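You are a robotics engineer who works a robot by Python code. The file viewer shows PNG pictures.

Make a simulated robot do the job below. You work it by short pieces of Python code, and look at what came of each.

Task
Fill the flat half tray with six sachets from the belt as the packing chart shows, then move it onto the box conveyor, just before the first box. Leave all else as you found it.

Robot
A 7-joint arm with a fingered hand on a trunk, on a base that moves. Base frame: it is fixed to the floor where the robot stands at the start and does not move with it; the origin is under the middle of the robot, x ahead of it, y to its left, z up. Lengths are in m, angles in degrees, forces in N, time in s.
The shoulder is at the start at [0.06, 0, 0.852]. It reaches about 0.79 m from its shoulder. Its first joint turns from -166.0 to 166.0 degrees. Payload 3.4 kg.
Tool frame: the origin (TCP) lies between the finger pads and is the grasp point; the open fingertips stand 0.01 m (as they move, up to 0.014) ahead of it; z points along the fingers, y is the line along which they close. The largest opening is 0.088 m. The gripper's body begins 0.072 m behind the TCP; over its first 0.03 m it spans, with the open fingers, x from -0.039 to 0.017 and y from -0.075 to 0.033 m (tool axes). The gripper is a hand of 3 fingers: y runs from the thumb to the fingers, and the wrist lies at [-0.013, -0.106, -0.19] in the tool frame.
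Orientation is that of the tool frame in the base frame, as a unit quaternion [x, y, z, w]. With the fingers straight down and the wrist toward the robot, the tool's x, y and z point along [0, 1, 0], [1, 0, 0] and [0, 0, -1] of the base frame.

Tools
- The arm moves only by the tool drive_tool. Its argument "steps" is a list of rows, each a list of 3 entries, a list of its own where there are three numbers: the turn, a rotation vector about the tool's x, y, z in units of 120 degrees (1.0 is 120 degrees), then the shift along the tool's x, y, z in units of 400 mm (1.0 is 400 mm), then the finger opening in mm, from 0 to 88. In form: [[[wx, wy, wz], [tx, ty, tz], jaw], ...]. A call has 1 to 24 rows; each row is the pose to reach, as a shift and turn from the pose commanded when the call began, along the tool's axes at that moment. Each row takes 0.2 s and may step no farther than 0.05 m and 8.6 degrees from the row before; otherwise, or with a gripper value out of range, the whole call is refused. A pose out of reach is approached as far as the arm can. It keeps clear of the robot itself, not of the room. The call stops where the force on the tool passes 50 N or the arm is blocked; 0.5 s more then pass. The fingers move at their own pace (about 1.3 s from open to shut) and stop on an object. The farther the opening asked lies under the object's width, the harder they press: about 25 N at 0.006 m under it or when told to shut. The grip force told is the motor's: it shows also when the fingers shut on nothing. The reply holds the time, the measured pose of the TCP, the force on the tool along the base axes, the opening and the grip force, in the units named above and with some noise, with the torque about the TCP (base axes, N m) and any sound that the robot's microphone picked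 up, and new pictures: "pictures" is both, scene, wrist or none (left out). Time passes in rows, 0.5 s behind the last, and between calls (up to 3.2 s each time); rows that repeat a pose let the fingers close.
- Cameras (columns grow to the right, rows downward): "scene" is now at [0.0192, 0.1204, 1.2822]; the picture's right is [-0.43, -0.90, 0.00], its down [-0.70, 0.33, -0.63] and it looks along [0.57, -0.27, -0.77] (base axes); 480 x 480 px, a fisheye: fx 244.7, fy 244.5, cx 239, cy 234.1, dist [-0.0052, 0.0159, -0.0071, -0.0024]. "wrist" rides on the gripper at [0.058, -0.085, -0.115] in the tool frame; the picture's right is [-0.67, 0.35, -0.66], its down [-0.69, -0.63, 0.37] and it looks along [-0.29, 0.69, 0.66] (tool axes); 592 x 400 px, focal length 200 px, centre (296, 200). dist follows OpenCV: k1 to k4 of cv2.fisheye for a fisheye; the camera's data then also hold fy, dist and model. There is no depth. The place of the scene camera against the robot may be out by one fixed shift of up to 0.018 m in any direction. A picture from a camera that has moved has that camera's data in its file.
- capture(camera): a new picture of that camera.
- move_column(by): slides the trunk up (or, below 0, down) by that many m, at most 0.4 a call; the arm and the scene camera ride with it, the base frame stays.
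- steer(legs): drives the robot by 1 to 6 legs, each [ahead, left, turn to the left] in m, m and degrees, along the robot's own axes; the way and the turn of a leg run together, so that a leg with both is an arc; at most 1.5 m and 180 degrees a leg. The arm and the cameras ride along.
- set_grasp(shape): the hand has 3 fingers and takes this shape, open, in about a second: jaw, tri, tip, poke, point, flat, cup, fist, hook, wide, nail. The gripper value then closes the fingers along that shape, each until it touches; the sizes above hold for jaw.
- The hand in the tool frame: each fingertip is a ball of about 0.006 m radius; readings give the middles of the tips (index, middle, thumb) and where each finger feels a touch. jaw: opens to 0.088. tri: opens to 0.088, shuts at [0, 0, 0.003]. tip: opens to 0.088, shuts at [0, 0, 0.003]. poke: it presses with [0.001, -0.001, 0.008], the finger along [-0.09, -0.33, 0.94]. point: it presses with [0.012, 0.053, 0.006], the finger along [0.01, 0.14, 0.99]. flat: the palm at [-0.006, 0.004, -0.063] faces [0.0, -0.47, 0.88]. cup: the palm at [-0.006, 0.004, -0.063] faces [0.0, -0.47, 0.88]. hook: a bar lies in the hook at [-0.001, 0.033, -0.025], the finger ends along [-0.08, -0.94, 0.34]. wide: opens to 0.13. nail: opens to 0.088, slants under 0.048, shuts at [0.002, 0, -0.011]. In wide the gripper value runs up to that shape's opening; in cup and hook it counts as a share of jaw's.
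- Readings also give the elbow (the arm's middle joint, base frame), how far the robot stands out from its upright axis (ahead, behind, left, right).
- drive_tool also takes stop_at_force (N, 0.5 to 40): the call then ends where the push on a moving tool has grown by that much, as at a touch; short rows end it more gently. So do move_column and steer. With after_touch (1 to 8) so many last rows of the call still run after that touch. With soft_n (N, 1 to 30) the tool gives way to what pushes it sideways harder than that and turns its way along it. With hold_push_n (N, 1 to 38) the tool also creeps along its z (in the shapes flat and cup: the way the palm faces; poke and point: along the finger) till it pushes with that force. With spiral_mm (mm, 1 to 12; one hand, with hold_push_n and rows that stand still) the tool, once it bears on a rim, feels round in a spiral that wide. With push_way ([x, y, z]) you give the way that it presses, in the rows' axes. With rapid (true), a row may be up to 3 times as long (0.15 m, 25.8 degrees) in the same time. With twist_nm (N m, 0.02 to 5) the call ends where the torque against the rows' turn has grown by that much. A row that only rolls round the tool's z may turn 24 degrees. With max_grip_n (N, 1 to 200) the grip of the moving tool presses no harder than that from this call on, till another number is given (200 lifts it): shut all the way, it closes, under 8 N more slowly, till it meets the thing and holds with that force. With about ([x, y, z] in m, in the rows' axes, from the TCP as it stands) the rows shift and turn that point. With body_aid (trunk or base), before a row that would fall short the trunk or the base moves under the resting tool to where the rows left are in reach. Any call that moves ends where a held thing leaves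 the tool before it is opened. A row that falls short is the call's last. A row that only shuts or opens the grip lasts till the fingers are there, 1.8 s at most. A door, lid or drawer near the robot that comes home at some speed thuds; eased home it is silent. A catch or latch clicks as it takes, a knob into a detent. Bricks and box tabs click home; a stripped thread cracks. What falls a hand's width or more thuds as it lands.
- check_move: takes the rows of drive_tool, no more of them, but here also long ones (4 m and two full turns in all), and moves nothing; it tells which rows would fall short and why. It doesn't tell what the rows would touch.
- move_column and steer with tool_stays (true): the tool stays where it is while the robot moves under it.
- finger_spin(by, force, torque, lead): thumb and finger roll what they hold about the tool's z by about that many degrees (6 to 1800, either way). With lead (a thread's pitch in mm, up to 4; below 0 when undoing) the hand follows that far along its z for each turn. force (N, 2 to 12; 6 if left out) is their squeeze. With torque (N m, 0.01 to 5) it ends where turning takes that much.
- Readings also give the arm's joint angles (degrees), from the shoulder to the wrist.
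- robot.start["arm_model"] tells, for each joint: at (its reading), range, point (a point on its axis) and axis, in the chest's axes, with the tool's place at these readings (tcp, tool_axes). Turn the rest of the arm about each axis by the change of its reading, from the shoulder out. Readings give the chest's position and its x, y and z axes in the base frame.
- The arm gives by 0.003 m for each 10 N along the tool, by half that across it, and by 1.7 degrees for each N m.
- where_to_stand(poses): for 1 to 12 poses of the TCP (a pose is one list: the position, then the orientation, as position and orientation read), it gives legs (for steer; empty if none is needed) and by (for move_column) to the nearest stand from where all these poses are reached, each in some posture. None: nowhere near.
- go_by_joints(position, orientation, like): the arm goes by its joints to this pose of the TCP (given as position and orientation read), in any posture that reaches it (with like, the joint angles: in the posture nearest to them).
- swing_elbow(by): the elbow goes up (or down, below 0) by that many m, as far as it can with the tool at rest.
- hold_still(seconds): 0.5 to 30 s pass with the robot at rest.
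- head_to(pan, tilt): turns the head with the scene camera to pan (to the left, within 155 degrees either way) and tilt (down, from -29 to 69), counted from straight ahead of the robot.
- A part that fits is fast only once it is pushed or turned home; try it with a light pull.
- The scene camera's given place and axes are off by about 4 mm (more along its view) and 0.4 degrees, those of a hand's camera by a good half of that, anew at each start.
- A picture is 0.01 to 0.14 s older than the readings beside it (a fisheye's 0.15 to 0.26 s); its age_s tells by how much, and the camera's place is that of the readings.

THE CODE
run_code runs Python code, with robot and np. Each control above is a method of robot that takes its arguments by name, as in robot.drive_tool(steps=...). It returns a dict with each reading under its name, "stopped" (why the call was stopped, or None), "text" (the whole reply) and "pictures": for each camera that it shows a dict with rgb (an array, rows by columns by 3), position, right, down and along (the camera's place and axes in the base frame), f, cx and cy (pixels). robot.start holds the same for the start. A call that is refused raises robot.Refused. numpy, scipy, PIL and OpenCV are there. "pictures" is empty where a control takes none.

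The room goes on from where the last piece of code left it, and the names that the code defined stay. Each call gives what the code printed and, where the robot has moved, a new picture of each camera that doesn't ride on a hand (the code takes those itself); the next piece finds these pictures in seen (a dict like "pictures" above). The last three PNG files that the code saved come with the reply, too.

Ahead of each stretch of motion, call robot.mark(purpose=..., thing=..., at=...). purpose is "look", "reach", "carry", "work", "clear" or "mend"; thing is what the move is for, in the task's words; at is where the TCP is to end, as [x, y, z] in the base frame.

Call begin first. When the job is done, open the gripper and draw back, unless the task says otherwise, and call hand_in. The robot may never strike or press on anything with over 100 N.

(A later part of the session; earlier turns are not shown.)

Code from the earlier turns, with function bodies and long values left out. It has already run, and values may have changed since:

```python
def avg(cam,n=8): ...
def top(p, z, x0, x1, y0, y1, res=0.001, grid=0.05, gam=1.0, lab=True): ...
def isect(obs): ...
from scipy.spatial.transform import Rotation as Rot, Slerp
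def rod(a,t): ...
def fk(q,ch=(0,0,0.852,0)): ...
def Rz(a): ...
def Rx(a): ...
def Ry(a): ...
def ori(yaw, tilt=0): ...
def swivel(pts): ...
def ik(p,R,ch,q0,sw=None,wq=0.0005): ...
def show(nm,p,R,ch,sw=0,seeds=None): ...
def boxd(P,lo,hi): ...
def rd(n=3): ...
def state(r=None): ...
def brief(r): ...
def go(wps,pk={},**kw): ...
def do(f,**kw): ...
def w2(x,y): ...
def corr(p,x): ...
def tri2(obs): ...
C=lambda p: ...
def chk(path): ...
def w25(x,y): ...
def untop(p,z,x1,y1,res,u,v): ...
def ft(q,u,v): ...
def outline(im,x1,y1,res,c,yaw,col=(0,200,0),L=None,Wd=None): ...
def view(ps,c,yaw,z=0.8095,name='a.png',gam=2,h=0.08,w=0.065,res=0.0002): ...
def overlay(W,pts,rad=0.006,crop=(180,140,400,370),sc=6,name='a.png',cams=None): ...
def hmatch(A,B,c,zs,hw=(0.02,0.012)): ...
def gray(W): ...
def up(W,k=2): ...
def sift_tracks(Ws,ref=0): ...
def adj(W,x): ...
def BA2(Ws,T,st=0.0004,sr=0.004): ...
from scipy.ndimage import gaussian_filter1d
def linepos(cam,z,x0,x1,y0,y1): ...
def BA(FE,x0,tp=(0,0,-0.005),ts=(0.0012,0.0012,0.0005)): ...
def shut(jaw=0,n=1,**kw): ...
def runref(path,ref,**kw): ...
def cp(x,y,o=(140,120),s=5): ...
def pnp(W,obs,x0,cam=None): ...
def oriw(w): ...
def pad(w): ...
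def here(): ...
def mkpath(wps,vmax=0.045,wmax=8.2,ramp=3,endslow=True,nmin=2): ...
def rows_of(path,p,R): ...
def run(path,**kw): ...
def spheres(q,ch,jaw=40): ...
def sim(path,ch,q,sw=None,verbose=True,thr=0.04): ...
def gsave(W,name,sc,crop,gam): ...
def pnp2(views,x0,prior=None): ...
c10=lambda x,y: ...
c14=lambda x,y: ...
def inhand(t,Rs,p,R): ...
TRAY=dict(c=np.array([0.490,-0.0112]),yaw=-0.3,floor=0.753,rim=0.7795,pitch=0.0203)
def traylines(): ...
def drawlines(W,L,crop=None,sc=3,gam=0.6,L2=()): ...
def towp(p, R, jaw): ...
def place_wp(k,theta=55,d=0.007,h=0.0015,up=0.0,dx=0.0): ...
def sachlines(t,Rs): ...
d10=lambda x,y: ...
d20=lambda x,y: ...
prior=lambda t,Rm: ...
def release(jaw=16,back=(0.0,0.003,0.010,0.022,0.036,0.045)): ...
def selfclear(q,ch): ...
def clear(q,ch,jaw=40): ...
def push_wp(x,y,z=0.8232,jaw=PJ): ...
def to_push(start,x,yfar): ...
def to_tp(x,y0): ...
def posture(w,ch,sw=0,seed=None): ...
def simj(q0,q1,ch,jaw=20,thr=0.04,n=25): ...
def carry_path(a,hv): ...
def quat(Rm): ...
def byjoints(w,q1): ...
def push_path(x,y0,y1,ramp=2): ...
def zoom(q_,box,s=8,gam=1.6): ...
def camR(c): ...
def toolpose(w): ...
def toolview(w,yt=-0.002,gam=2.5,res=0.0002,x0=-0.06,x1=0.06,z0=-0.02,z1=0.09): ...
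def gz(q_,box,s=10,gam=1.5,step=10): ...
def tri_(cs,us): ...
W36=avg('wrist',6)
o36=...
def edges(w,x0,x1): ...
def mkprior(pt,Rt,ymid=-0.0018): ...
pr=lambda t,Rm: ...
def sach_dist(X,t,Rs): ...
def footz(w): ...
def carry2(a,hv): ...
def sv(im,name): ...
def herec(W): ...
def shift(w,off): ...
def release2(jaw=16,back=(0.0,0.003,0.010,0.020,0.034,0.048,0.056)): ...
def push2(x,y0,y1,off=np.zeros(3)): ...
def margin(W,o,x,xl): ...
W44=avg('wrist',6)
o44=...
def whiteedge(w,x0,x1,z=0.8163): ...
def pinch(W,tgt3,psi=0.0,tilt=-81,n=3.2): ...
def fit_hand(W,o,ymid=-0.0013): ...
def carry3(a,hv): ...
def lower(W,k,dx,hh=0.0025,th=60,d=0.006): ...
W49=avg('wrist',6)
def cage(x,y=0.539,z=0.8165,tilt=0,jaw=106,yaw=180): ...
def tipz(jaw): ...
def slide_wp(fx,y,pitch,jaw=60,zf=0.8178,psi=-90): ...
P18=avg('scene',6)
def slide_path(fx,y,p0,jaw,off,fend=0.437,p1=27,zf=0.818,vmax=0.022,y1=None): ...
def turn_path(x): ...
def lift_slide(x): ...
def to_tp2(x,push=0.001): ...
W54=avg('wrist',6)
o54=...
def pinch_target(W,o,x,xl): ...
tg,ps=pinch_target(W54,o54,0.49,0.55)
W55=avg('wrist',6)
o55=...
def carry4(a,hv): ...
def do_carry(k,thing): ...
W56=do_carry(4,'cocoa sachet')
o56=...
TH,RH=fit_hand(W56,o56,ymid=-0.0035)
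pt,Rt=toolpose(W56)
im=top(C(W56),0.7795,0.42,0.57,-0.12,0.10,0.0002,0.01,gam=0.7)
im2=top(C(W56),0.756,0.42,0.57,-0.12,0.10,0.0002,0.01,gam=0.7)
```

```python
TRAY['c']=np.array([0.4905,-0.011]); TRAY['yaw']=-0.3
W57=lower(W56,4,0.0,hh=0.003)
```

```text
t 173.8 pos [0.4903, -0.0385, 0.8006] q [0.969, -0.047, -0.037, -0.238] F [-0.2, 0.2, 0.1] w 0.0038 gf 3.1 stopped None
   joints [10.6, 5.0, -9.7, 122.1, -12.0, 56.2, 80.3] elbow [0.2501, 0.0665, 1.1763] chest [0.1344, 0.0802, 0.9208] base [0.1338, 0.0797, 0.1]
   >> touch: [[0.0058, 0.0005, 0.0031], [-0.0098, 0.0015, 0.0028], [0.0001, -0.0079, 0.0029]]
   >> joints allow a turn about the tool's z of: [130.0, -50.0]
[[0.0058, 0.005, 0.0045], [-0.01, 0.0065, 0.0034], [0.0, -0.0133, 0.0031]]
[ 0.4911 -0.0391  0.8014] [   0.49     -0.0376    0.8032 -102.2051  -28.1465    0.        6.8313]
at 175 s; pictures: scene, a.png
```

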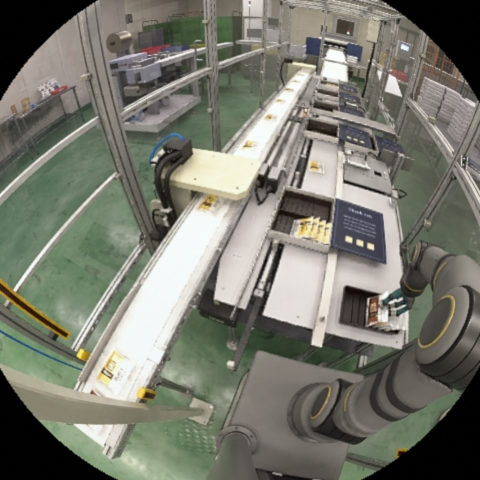

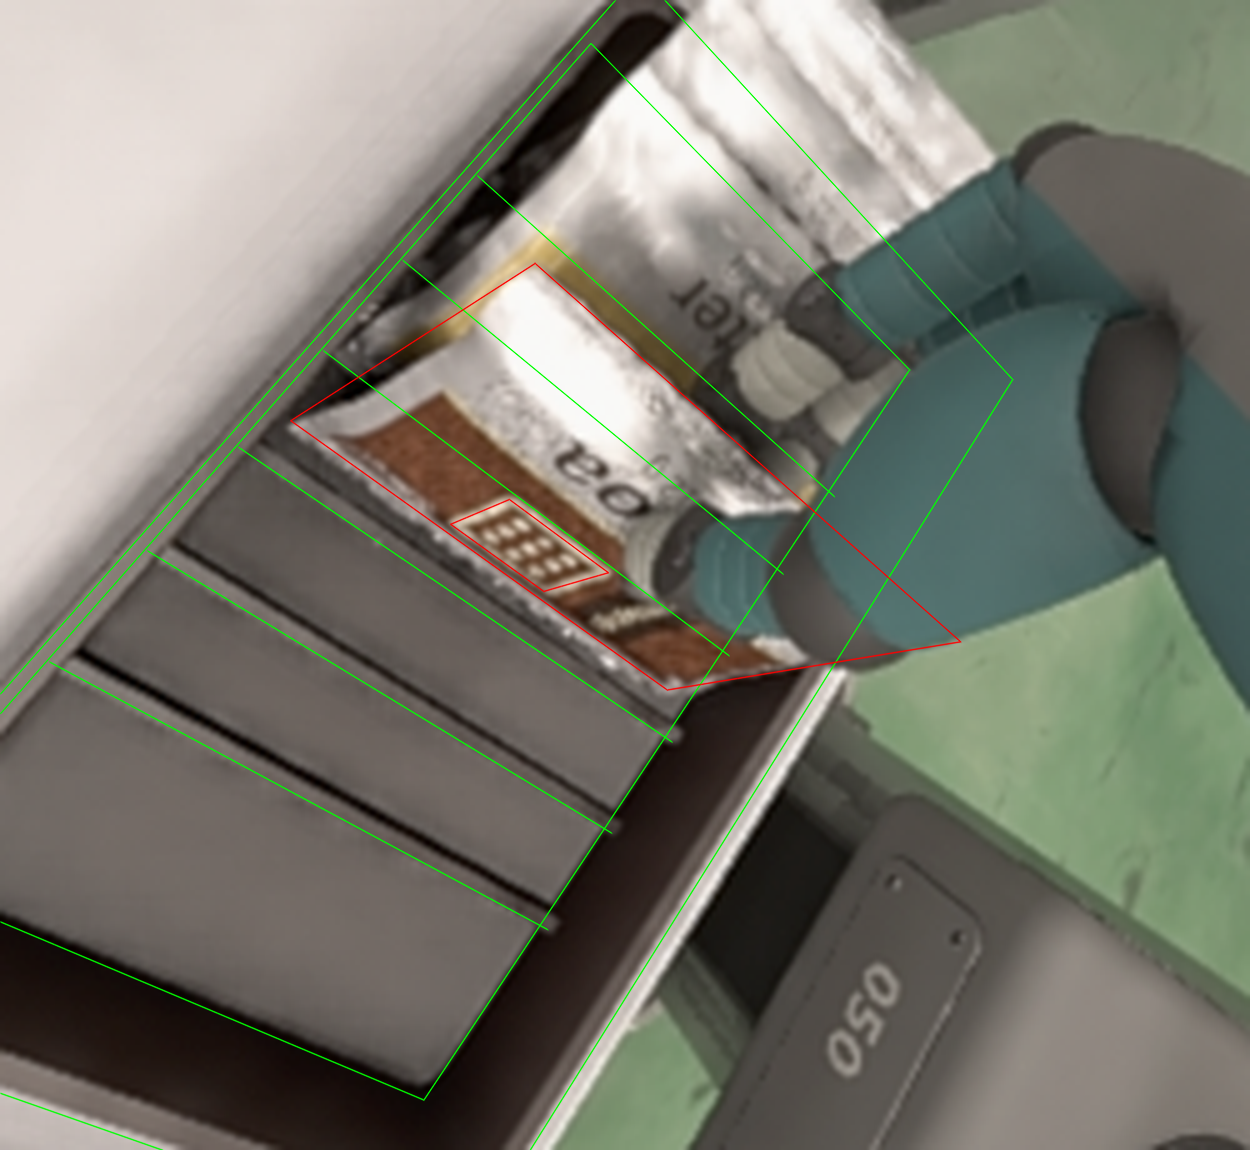

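```python
r=release2()
W58=avg('wrist',6)
sv(drawlines(W58,traylines(),(130,120,380,350),5,0.8),'a.png')
p,R,ch,q=state()
for jaw,p0,sw in ((60,14,30),(60,14,38),(60,11,30)):
    w=slide_wp(0.06,0.546,p0,jaw,0.872); q1=posture(w,ch,sw,seed=[-60,30,20,90,20,60,-90.]); simj(q,q1,ch,16,thr=0.06)
    pa=mkpath([w,slide_wp(0.06,0.546,p0,jaw,0.84),slide_wp(0.06,0.546,p0,jaw)]); fs=np.linspace(0.06,0.437,18)
    sim(np.vstack([pa,[slide_wp(f,0.546,np.interp(f,[0.14,0.437],[p0,27]),jaw) for f in fs]]),ch,q1,thr=0.06)
```

```text
t 177.7 pos [0.4936, -0.0633, 0.8717] q [0.969, -0.047, -0.037, -0.238] F [0.1, -0.2, -0.3] w 0.0153 gf 0.0 stopped None
   joints [12.6, 1.0, -11.6, 112.4, -11.6, 68.8, 74.0] elbow [0.2315, 0.0674, 1.1813] chest [0.1343, 0.0802, 0.9208] base [0.1338, 0.0797, 0.1]
   >> joints allow a turn about the tool's z of: [80.0, -210.0]
 joints [ 13.   1. -12. 112. -12.  69.  74.] -> [-67.  40.  47.  70.  -6.  75. -74.] near {'post': (0.039, 'cam'), 'belt': (0.035, 'tip'), 'guide': (0.044, 'tip'), 'tray': (0.047, 'tip')}
  tcp [[0.49, -0.06, 0.87], [0.54, 0.06, 0.87], [0.54, 0.2, 0.87], [0.48, 0.34, 0.86], [0.38, 0.44, 0.86], [0.25, 0.52, 0.87], [0.09, 0.54, 0.88]]
 rows 21 bad 0 qend [ -50.   63.   34.   30.  -21.   96. -113.] qmin [ -67.   40.   34.   30.  -21.   67. -113.] qmax [-47.  63.  47.  77.  -6.  96. -74.] maxstep [ 3.  5.  1. 10.  2.  4.  3.] elbow [0.34 0.28 1.02]
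  near: {'post': (0.039, 'cam'), 'belt': (0.0, 'tip'), 'guide': (0.03, 'pip'), 'rail_far': (0.034, 'tip')}
 joints [ 13.   1. -12. 112. -12.  69.  74.] -> [-62.  44.  57.  70. -14.  75. -70.] near {'post': (0.039, 'cam'), 'belt': (0.026, 'tip'), 'guide': (0.04, 'pip'), 'rail_far': (0.059, 'tip'), 'tray': (0.043, 'tip')}
  tcp [[0.49, -0.06, 0.87], [0.54, 0.06, 0.87], [0.54, 0.21, 0.86], [0.48, 0.34, 0.85], [0.38, 0.44, 0.85], [0.25, 0.52, 0.86], [0.09, 0.54, 0.88]]
 rows 21 bad 0 qend [ -48.   64.   44.   30.  -29.   96. -111.] qmin [ -62.   44.   44.   30.  -29.   67. -111.] qmax [-43.  64.  57.  77. -14.  96. -70.] maxstep [ 3.  4.  1. 10.  2.  4.  4.] elbow [0.34 0.28 1.01]
  near: {'post': (0.039, 'cam'), 'belt': (0.0, 'tip'), 'guide': (0.03, 'pip'), 'rail_far': (0.034, 'tip')}
 joints [ 13.   1. -12. 112. -12.  69.  74.] -> [-65.  40.  47.  71.  -3.  74. -76.] near {'post': (0.045, 'cam'), 'belt': (0.031, 'tip'), 'guide': (0.043, 'tip'), 'tray': (0.046, 'tip')}
  tcp [[0.49, -0.06, 0.87], [0.54, 0.06, 0.87], [0.54, 0.2, 0.86], [0.48, 0.33, 0.86], [0.38, 0.44, 0.86], [0.25, 0.52, 0.87], [0.09, 0.54, 0.88]]
 rows 21 bad 0 qend [ -50.   62.   33.   30.  -20.   95. -113.] qmin [ -65.   40.   33.   30.  -20.   66. -113.] qmax [-48.  62.  47.  77.  -3.  95. -76.] maxstep [3. 4. 1. 9. 2. 4. 3.] elbow [0.34 0.28 1.02]
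  near: {'post': (0.045, 'cam'), 'belt': (0.0, 'tip'), 'guide': (0.03, 'pip'), 'rail_far': (0.034, 'tip')}
at 179 s; pictures: scene, a.png
```

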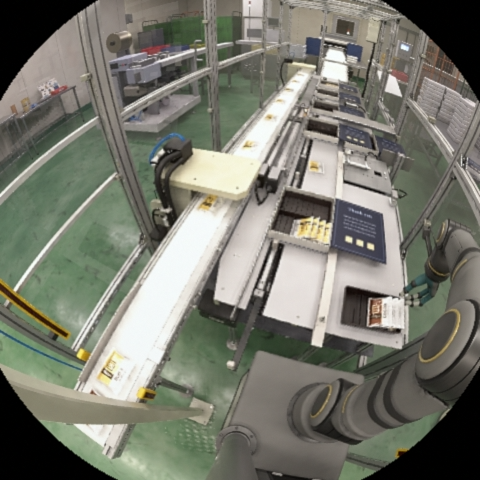

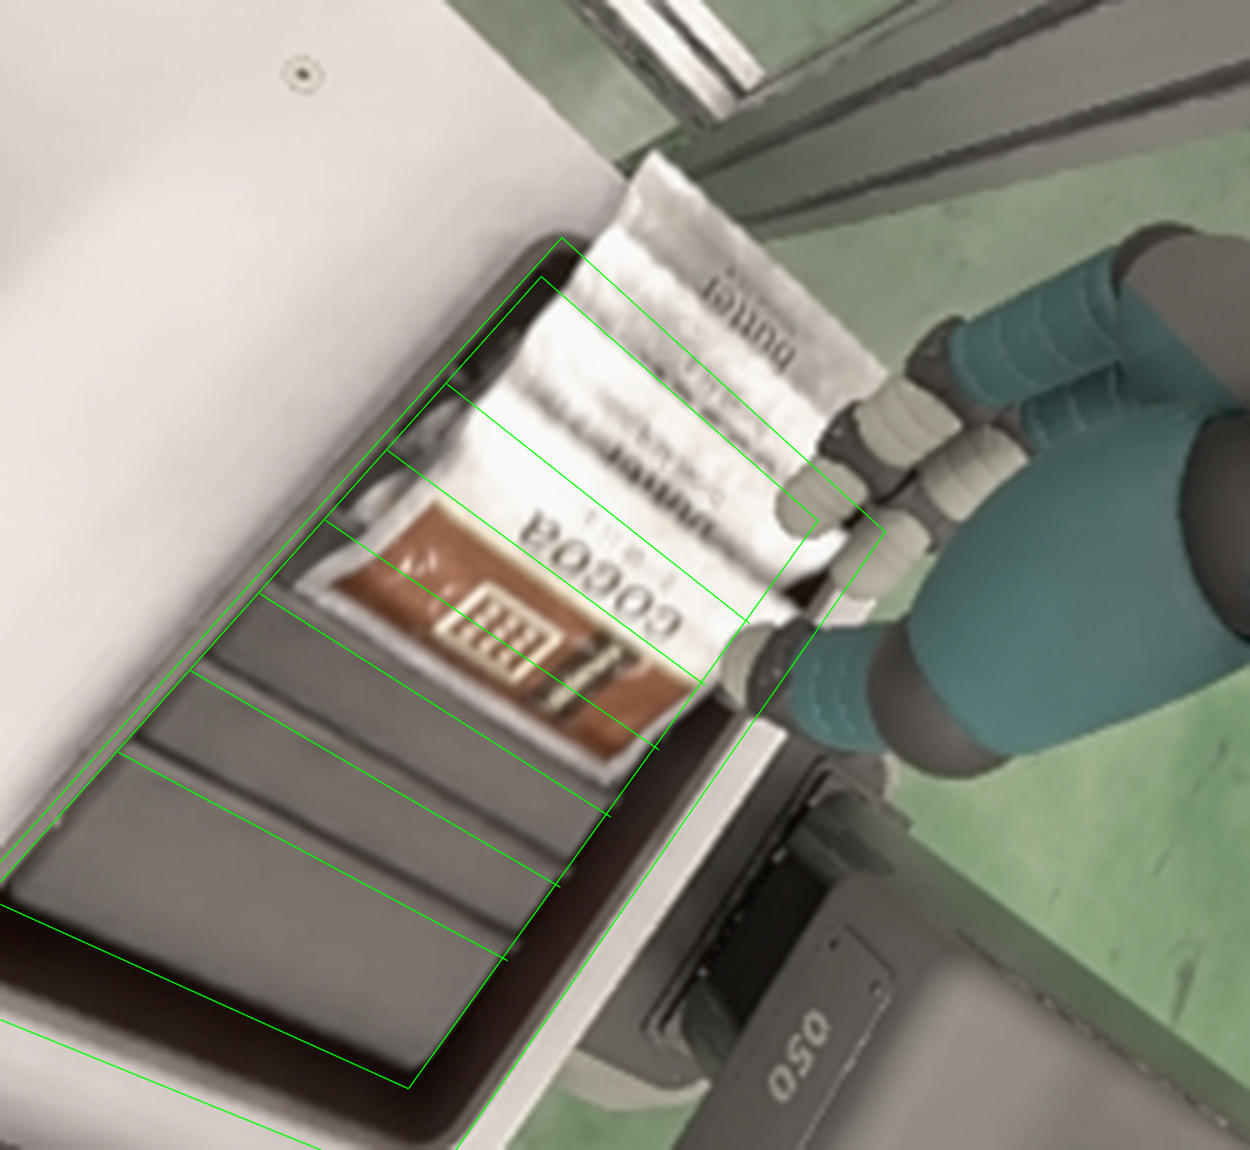

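```python
ps=[robot.capture(camera='wrist')['pictures']['wrist'] for _ in range(2)]
W59=avg('wrist',8); P19=avg('scene',8)
sv(drawlines(W59,traylines(),(130,120,380,370),4,0.8),'a.png')
sv(np.hstack([gz(P18,(335,265,425,345),7,0.8),gz(P19,(335,265,425,345),7,0.8)]),'b.png')
im=top(C(W59),0.7795,0.42,0.57,-0.16,0.10,0.00022,0.01,gam=0.7); im2=top(C(W59),0.756,0.42,0.57,-0.16,0.10,0.00022,0.01,gam=0.7)
sv(np.vstack([im,im2]),'c.png')
```

```text
at 184 s; pictures: a.png, b.png, c.png
```

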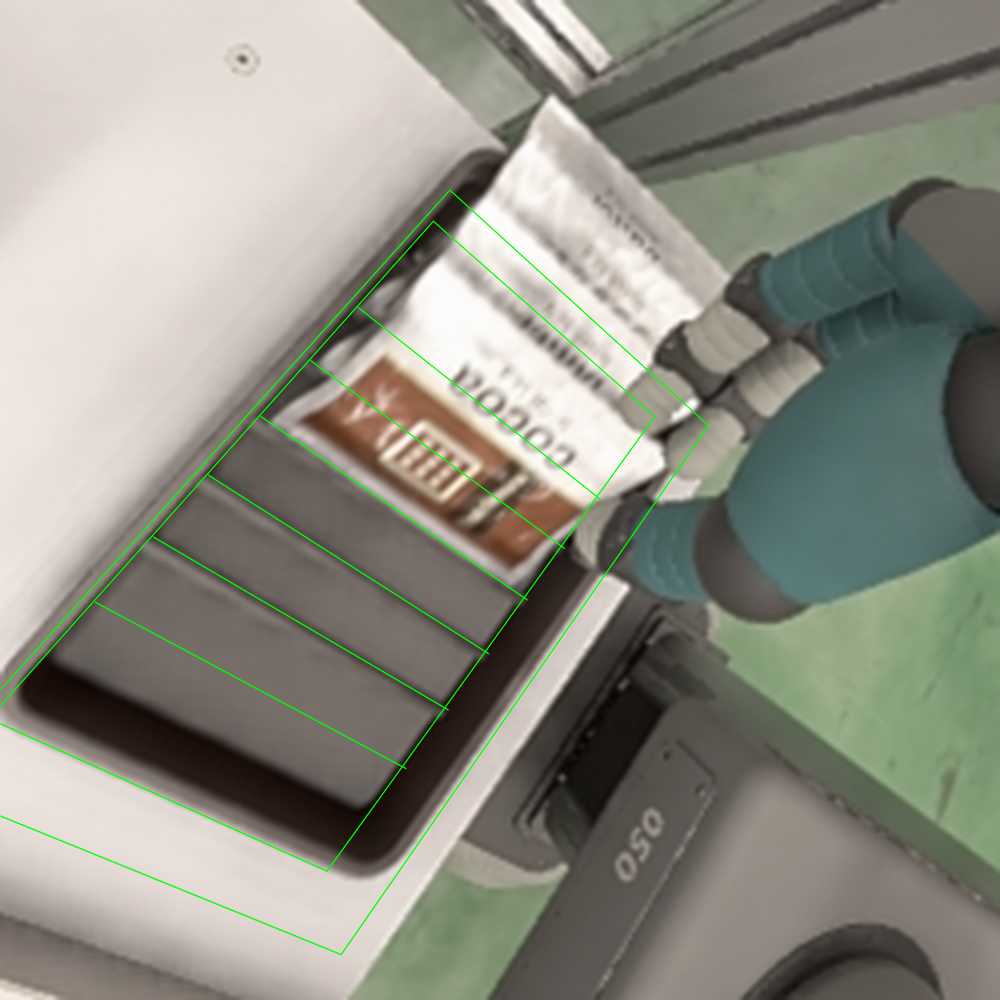

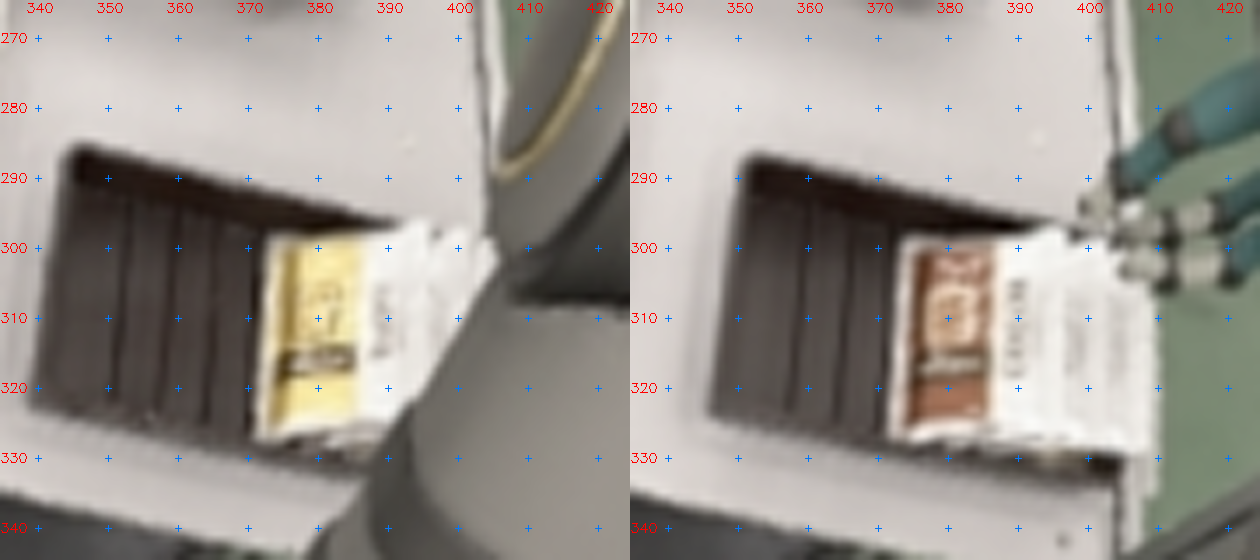

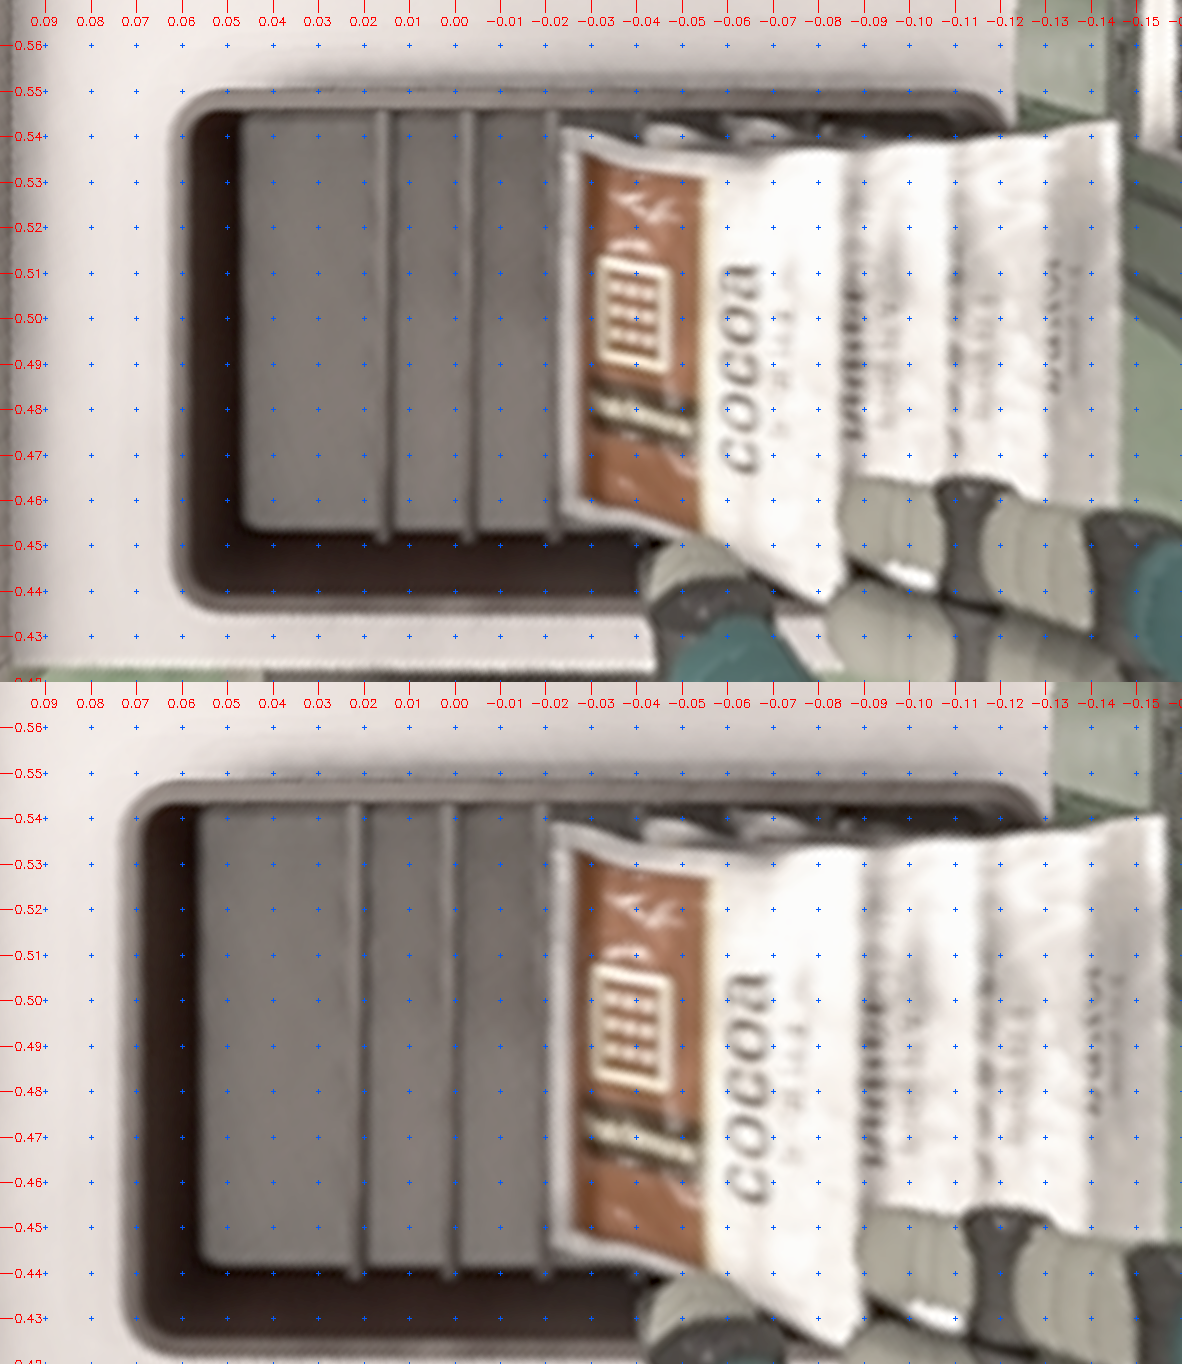

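```python
def rimy(w):
    im=top(C(w),0.7795,0.47,0.52,-0.02,0.095,0.0001,0).astype(float).mean(2).mean(0); g=np.gradient(gaussian_filter1d(im,4))
    i=np.where(im<0.5*(im[:60].mean()+im.min()))[0][0]; return round(0.095-i*0.0001,4)
print('W56',rimy(W56),'W57',rimy(W57),'W58',rimy(W58),[rimy(w_) for w_ in ps],'W59',rimy(W59))
a=robot.capture(camera='wrist')['pictures']['wrist']; b=robot.capture(camera='wrist')['pictures']['wrist']
print(rimy(a),rimy(b))
sv(zoom(b,(130,100,380,370),4,0.9),'a.png')
```

```text
W56 0.0779 W57 0.0753 W58 0.0749 [np.float64(0.0613), np.float64(0.0609)] W59 0.0596
0.0576 0.0576
at 187 s; pictures: a.png
```

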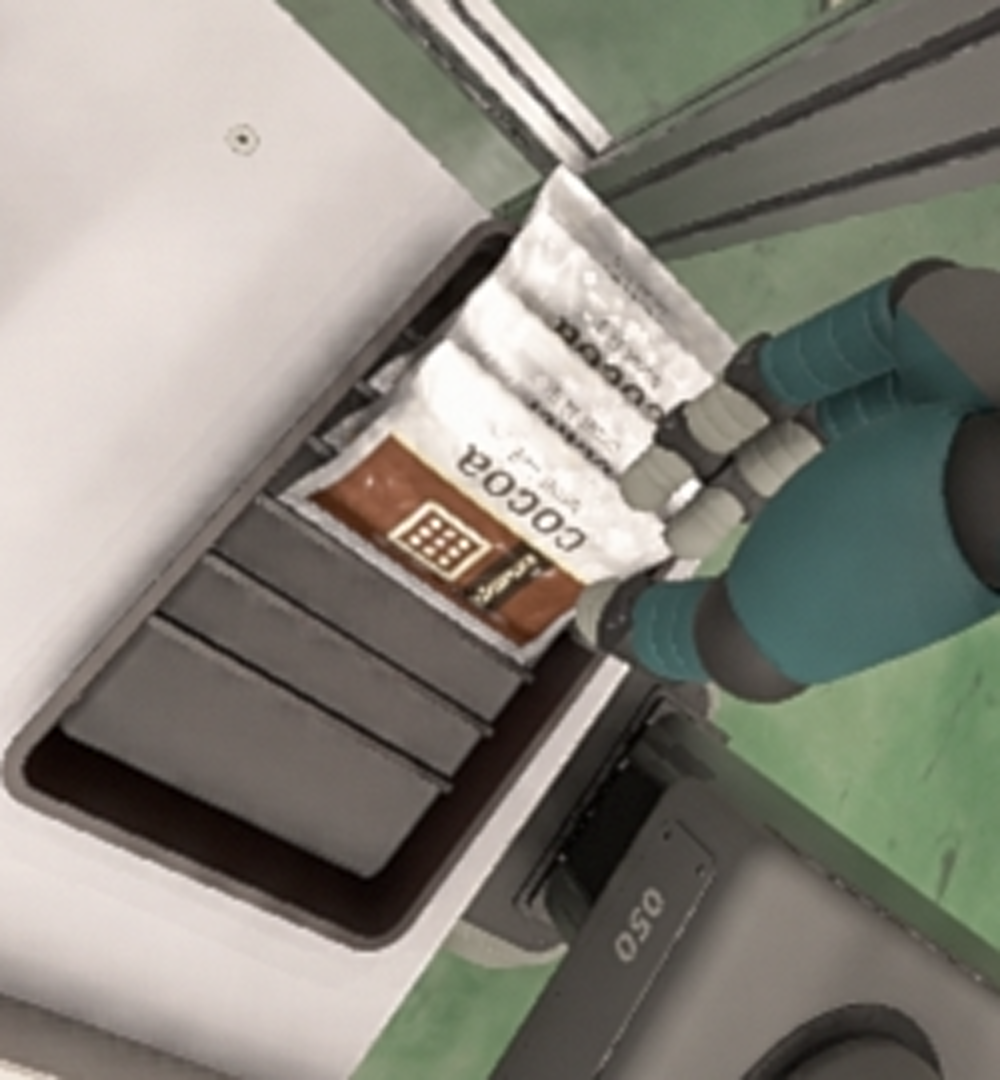

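```python
fr=[robot.capture(camera='wrist')['pictures']['wrist'] for _ in range(4)]
print([rimy(w_) for w_ in fr])
sv(np.vstack([np.hstack([zoom(w_,(190,125,330,275),4,1.2) for w_ in (a,b)]),np.hstack([zoom(w_,(190,125,330,275),4,1.2) for w_ in (fr[0],fr[3])])]),'a.png')
```

```text
[np.float64(0.0576), np.float64(0.0576), np.float64(0.0576), np.float64(0.0576)]
at 187 s; pictures: a.png
```

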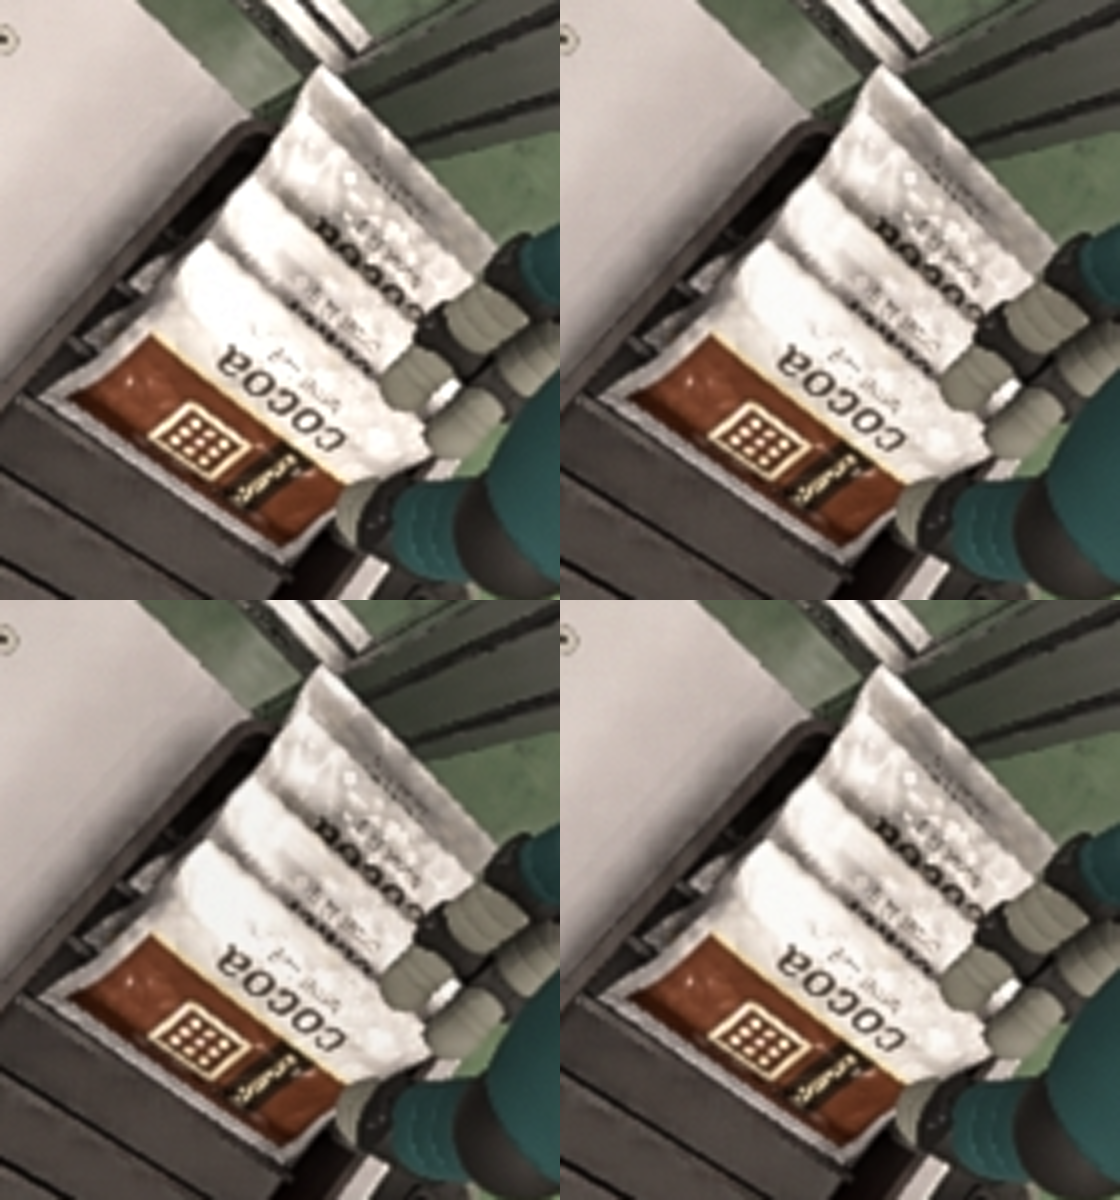

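```python
W60=avg('wrist',20); P20=avg('scene',20)
sv(gz(W60,(190,130,320,270),9,0.6),'a.png'); sv(gz(W60,(190,130,320,270),9,2.5),'b.png')
sv(gz(P20,(340,275,425,345),14,1.0),'c.png')
print(C(W60)['position'])
```

```text
[ 0.5703 -0.0445  1.0118]
at 187 s; pictures: a.png, b.png, c.png
```

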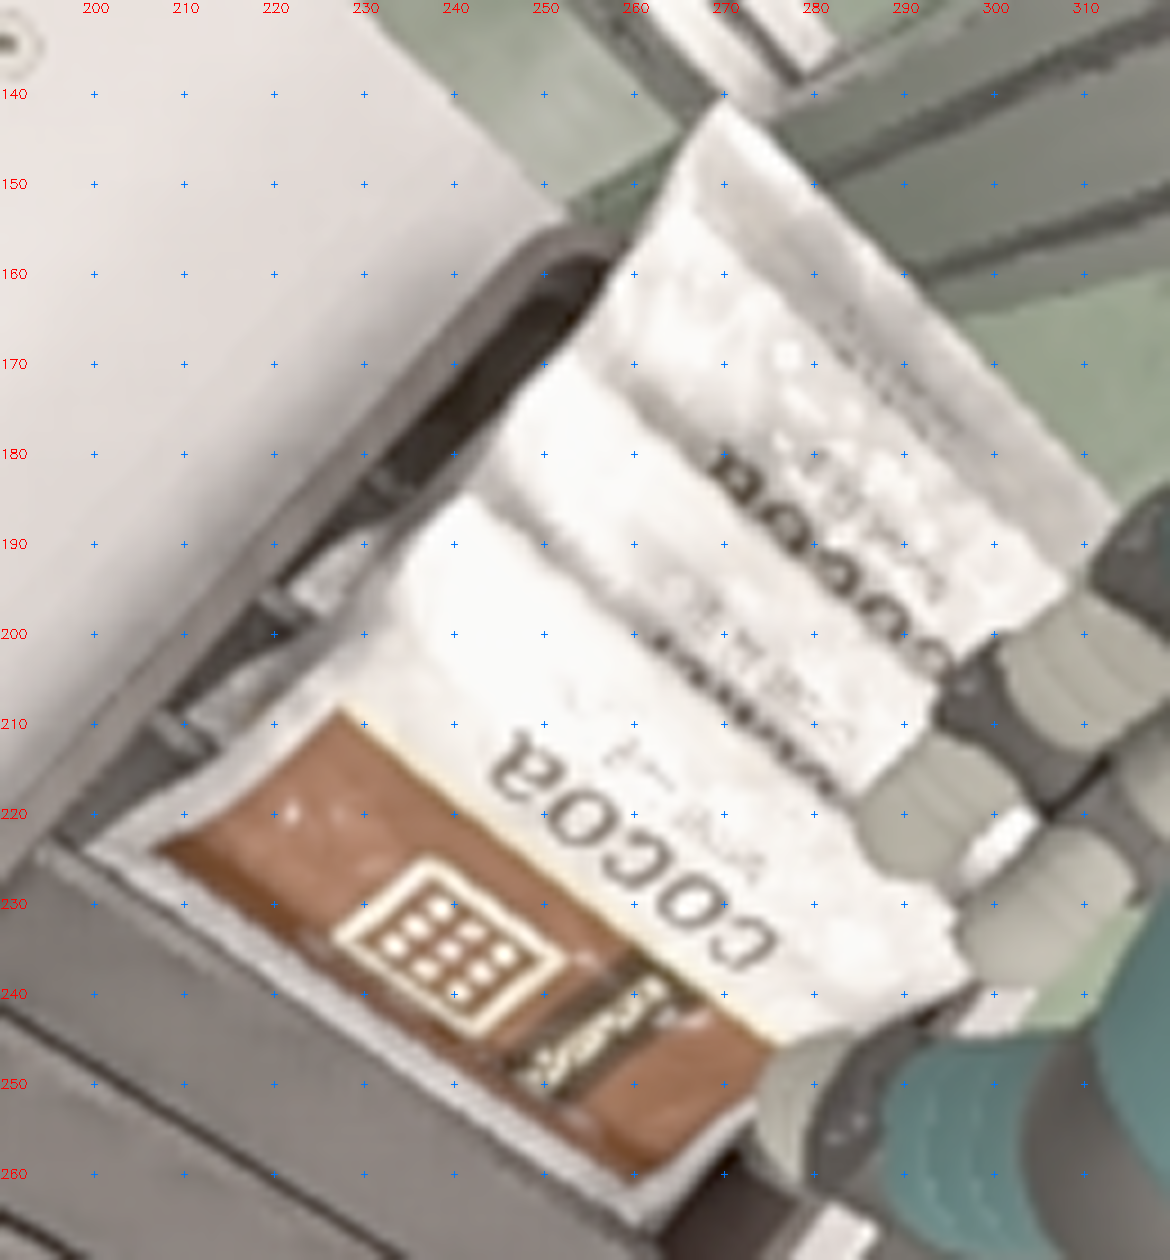

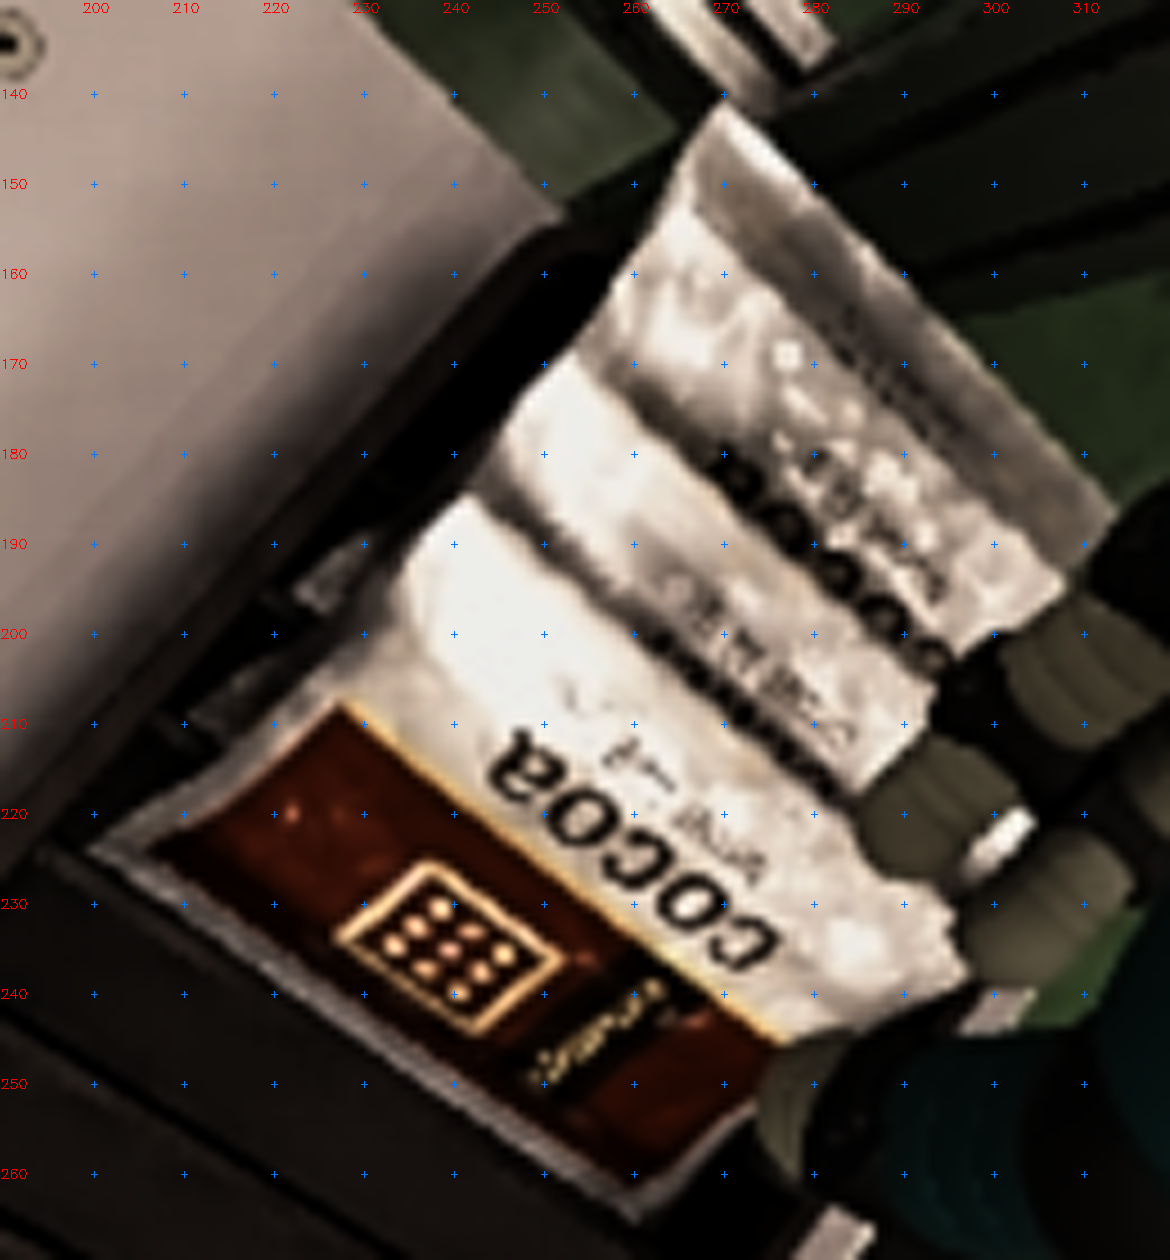

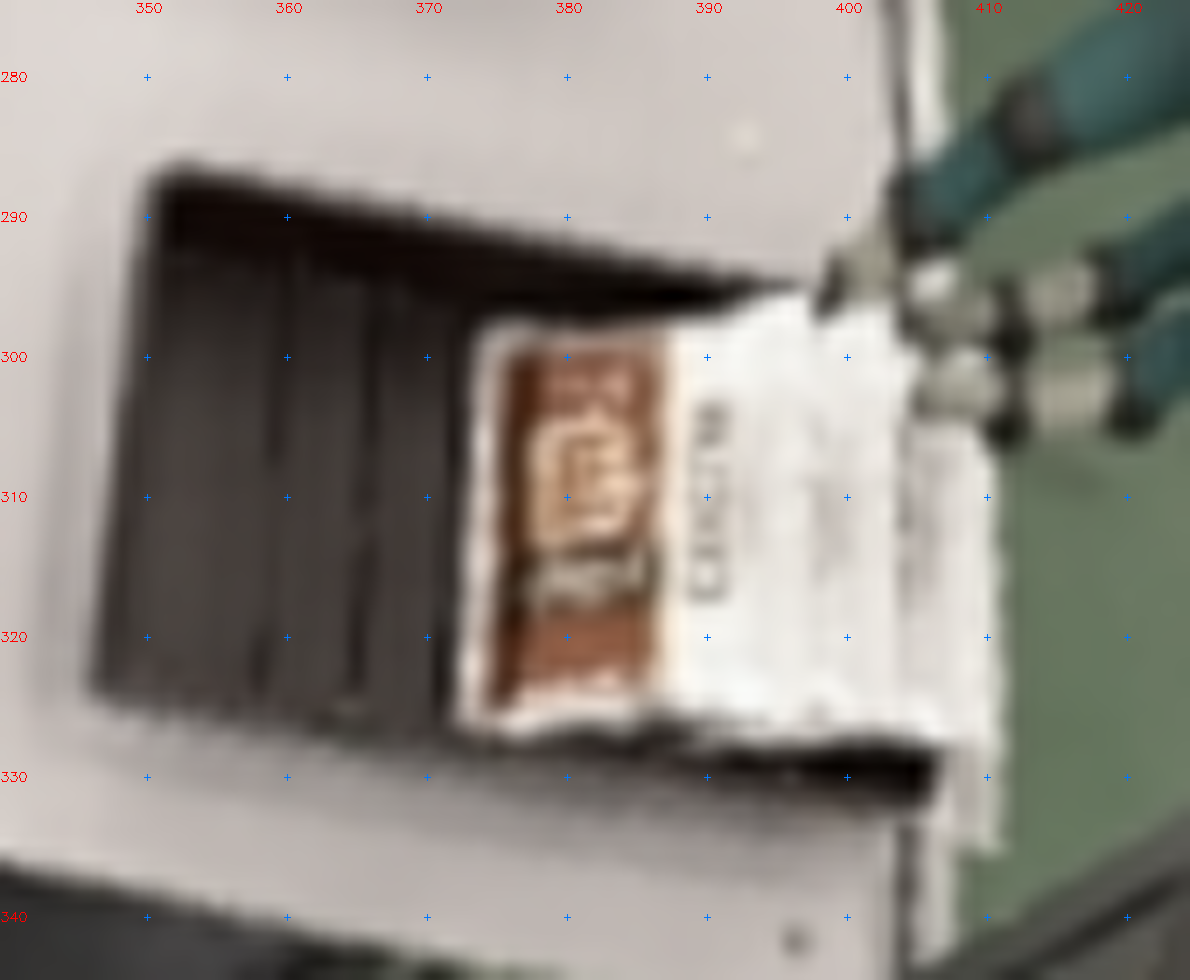

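```python
cam=C(W60)
def ray1(cam,u):
    d=np.array(cam['along'])+(u[0]-cam['cx'])/cam['f']*np.array(cam['right'])+(u[1]-cam['cy'])/cam['f']*np.array(cam['down']); return np.array(cam['position']),d/np.linalg.norm(d)
def atz(cam,u,z): o,d=ray1(cam,u); return o+d*(z-o[2])/d[2]
feet={4:(199,224),3:(210,210),2:(221.5,195.5)}; tops={4:(241.5,184.3),3:(253,168.7),2:(266.3,152.5),1:(270,140.5)}
for k in (4,3,2):
    f=atz(cam,feet[k],0.7545); zs=np.linspace(0.77,0.83,601); T=np.array([atz(cam,tops[k],z) for z in zs]); i=np.abs(np.linalg.norm((T-f)[:,1:],axis=1)-0.072).argmin()
    print(k,'foot',f.round(4),'top',T[i].round(4),'angle',np.degrees(np.arctan2(T[i][2]-f[2],f[1]-T[i][1])).round(1))
for z in (0.785,0.79,0.795,0.80,0.805): print('top1',atz(cam,tops[1],z).round(4))
print('ribs',[atz(cam,u,0.756).round(4) for u in ((195,225),(208,210.5),(219.5,197),(232,183))])
im=top(cam,0.7795,0.42,0.57,-0.16,0.10,0.00022,0.01,gam=0.7); im2=top(C(P20),0.7795,0.42,0.57,-0.16,0.10,0.00022,0.01,gam=1.5)
sv(np.vstack([im,im2]),'c.png')
# earlier stack for comparison
cam2=C(W49); sv(gz(W49,(175,165,325,300),8,0.7),'a.png'); sv(gz(W58,(180,135,320,285),8,0.7),'b.png')
```

```text
4 foot [ 0.5381 -0.0236  0.7545] top [ 0.5369 -0.0843  0.7932] angle 32.5
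3 foot [ 0.5392 -0.0435  0.7545] top [ 0.5376 -0.1076  0.7873] angle 27.1
2 foot [ 0.5403 -0.065   0.7545] top [ 0.5375 -0.135   0.7821] angle 21.5
top1 [ 0.5438 -0.148   0.785 ]
top1 [ 0.5443 -0.1458  0.79  ]
top1 [ 0.5449 -0.1435  0.795 ]
top1 [ 0.5455 -0.1412  0.8   ]
top1 [ 0.5461 -0.1389  0.805 ]
ribs [array([ 0.5409, -0.0204,  0.756 ]), array([ 0.5407, -0.0417,  0.756 ]), array([ 0.5411, -0.062 ,  0.756 ]), array([ 0.5409, -0.0846,  0.756 ])]
at 187 s; pictures: c.png, a.png, b.png
```

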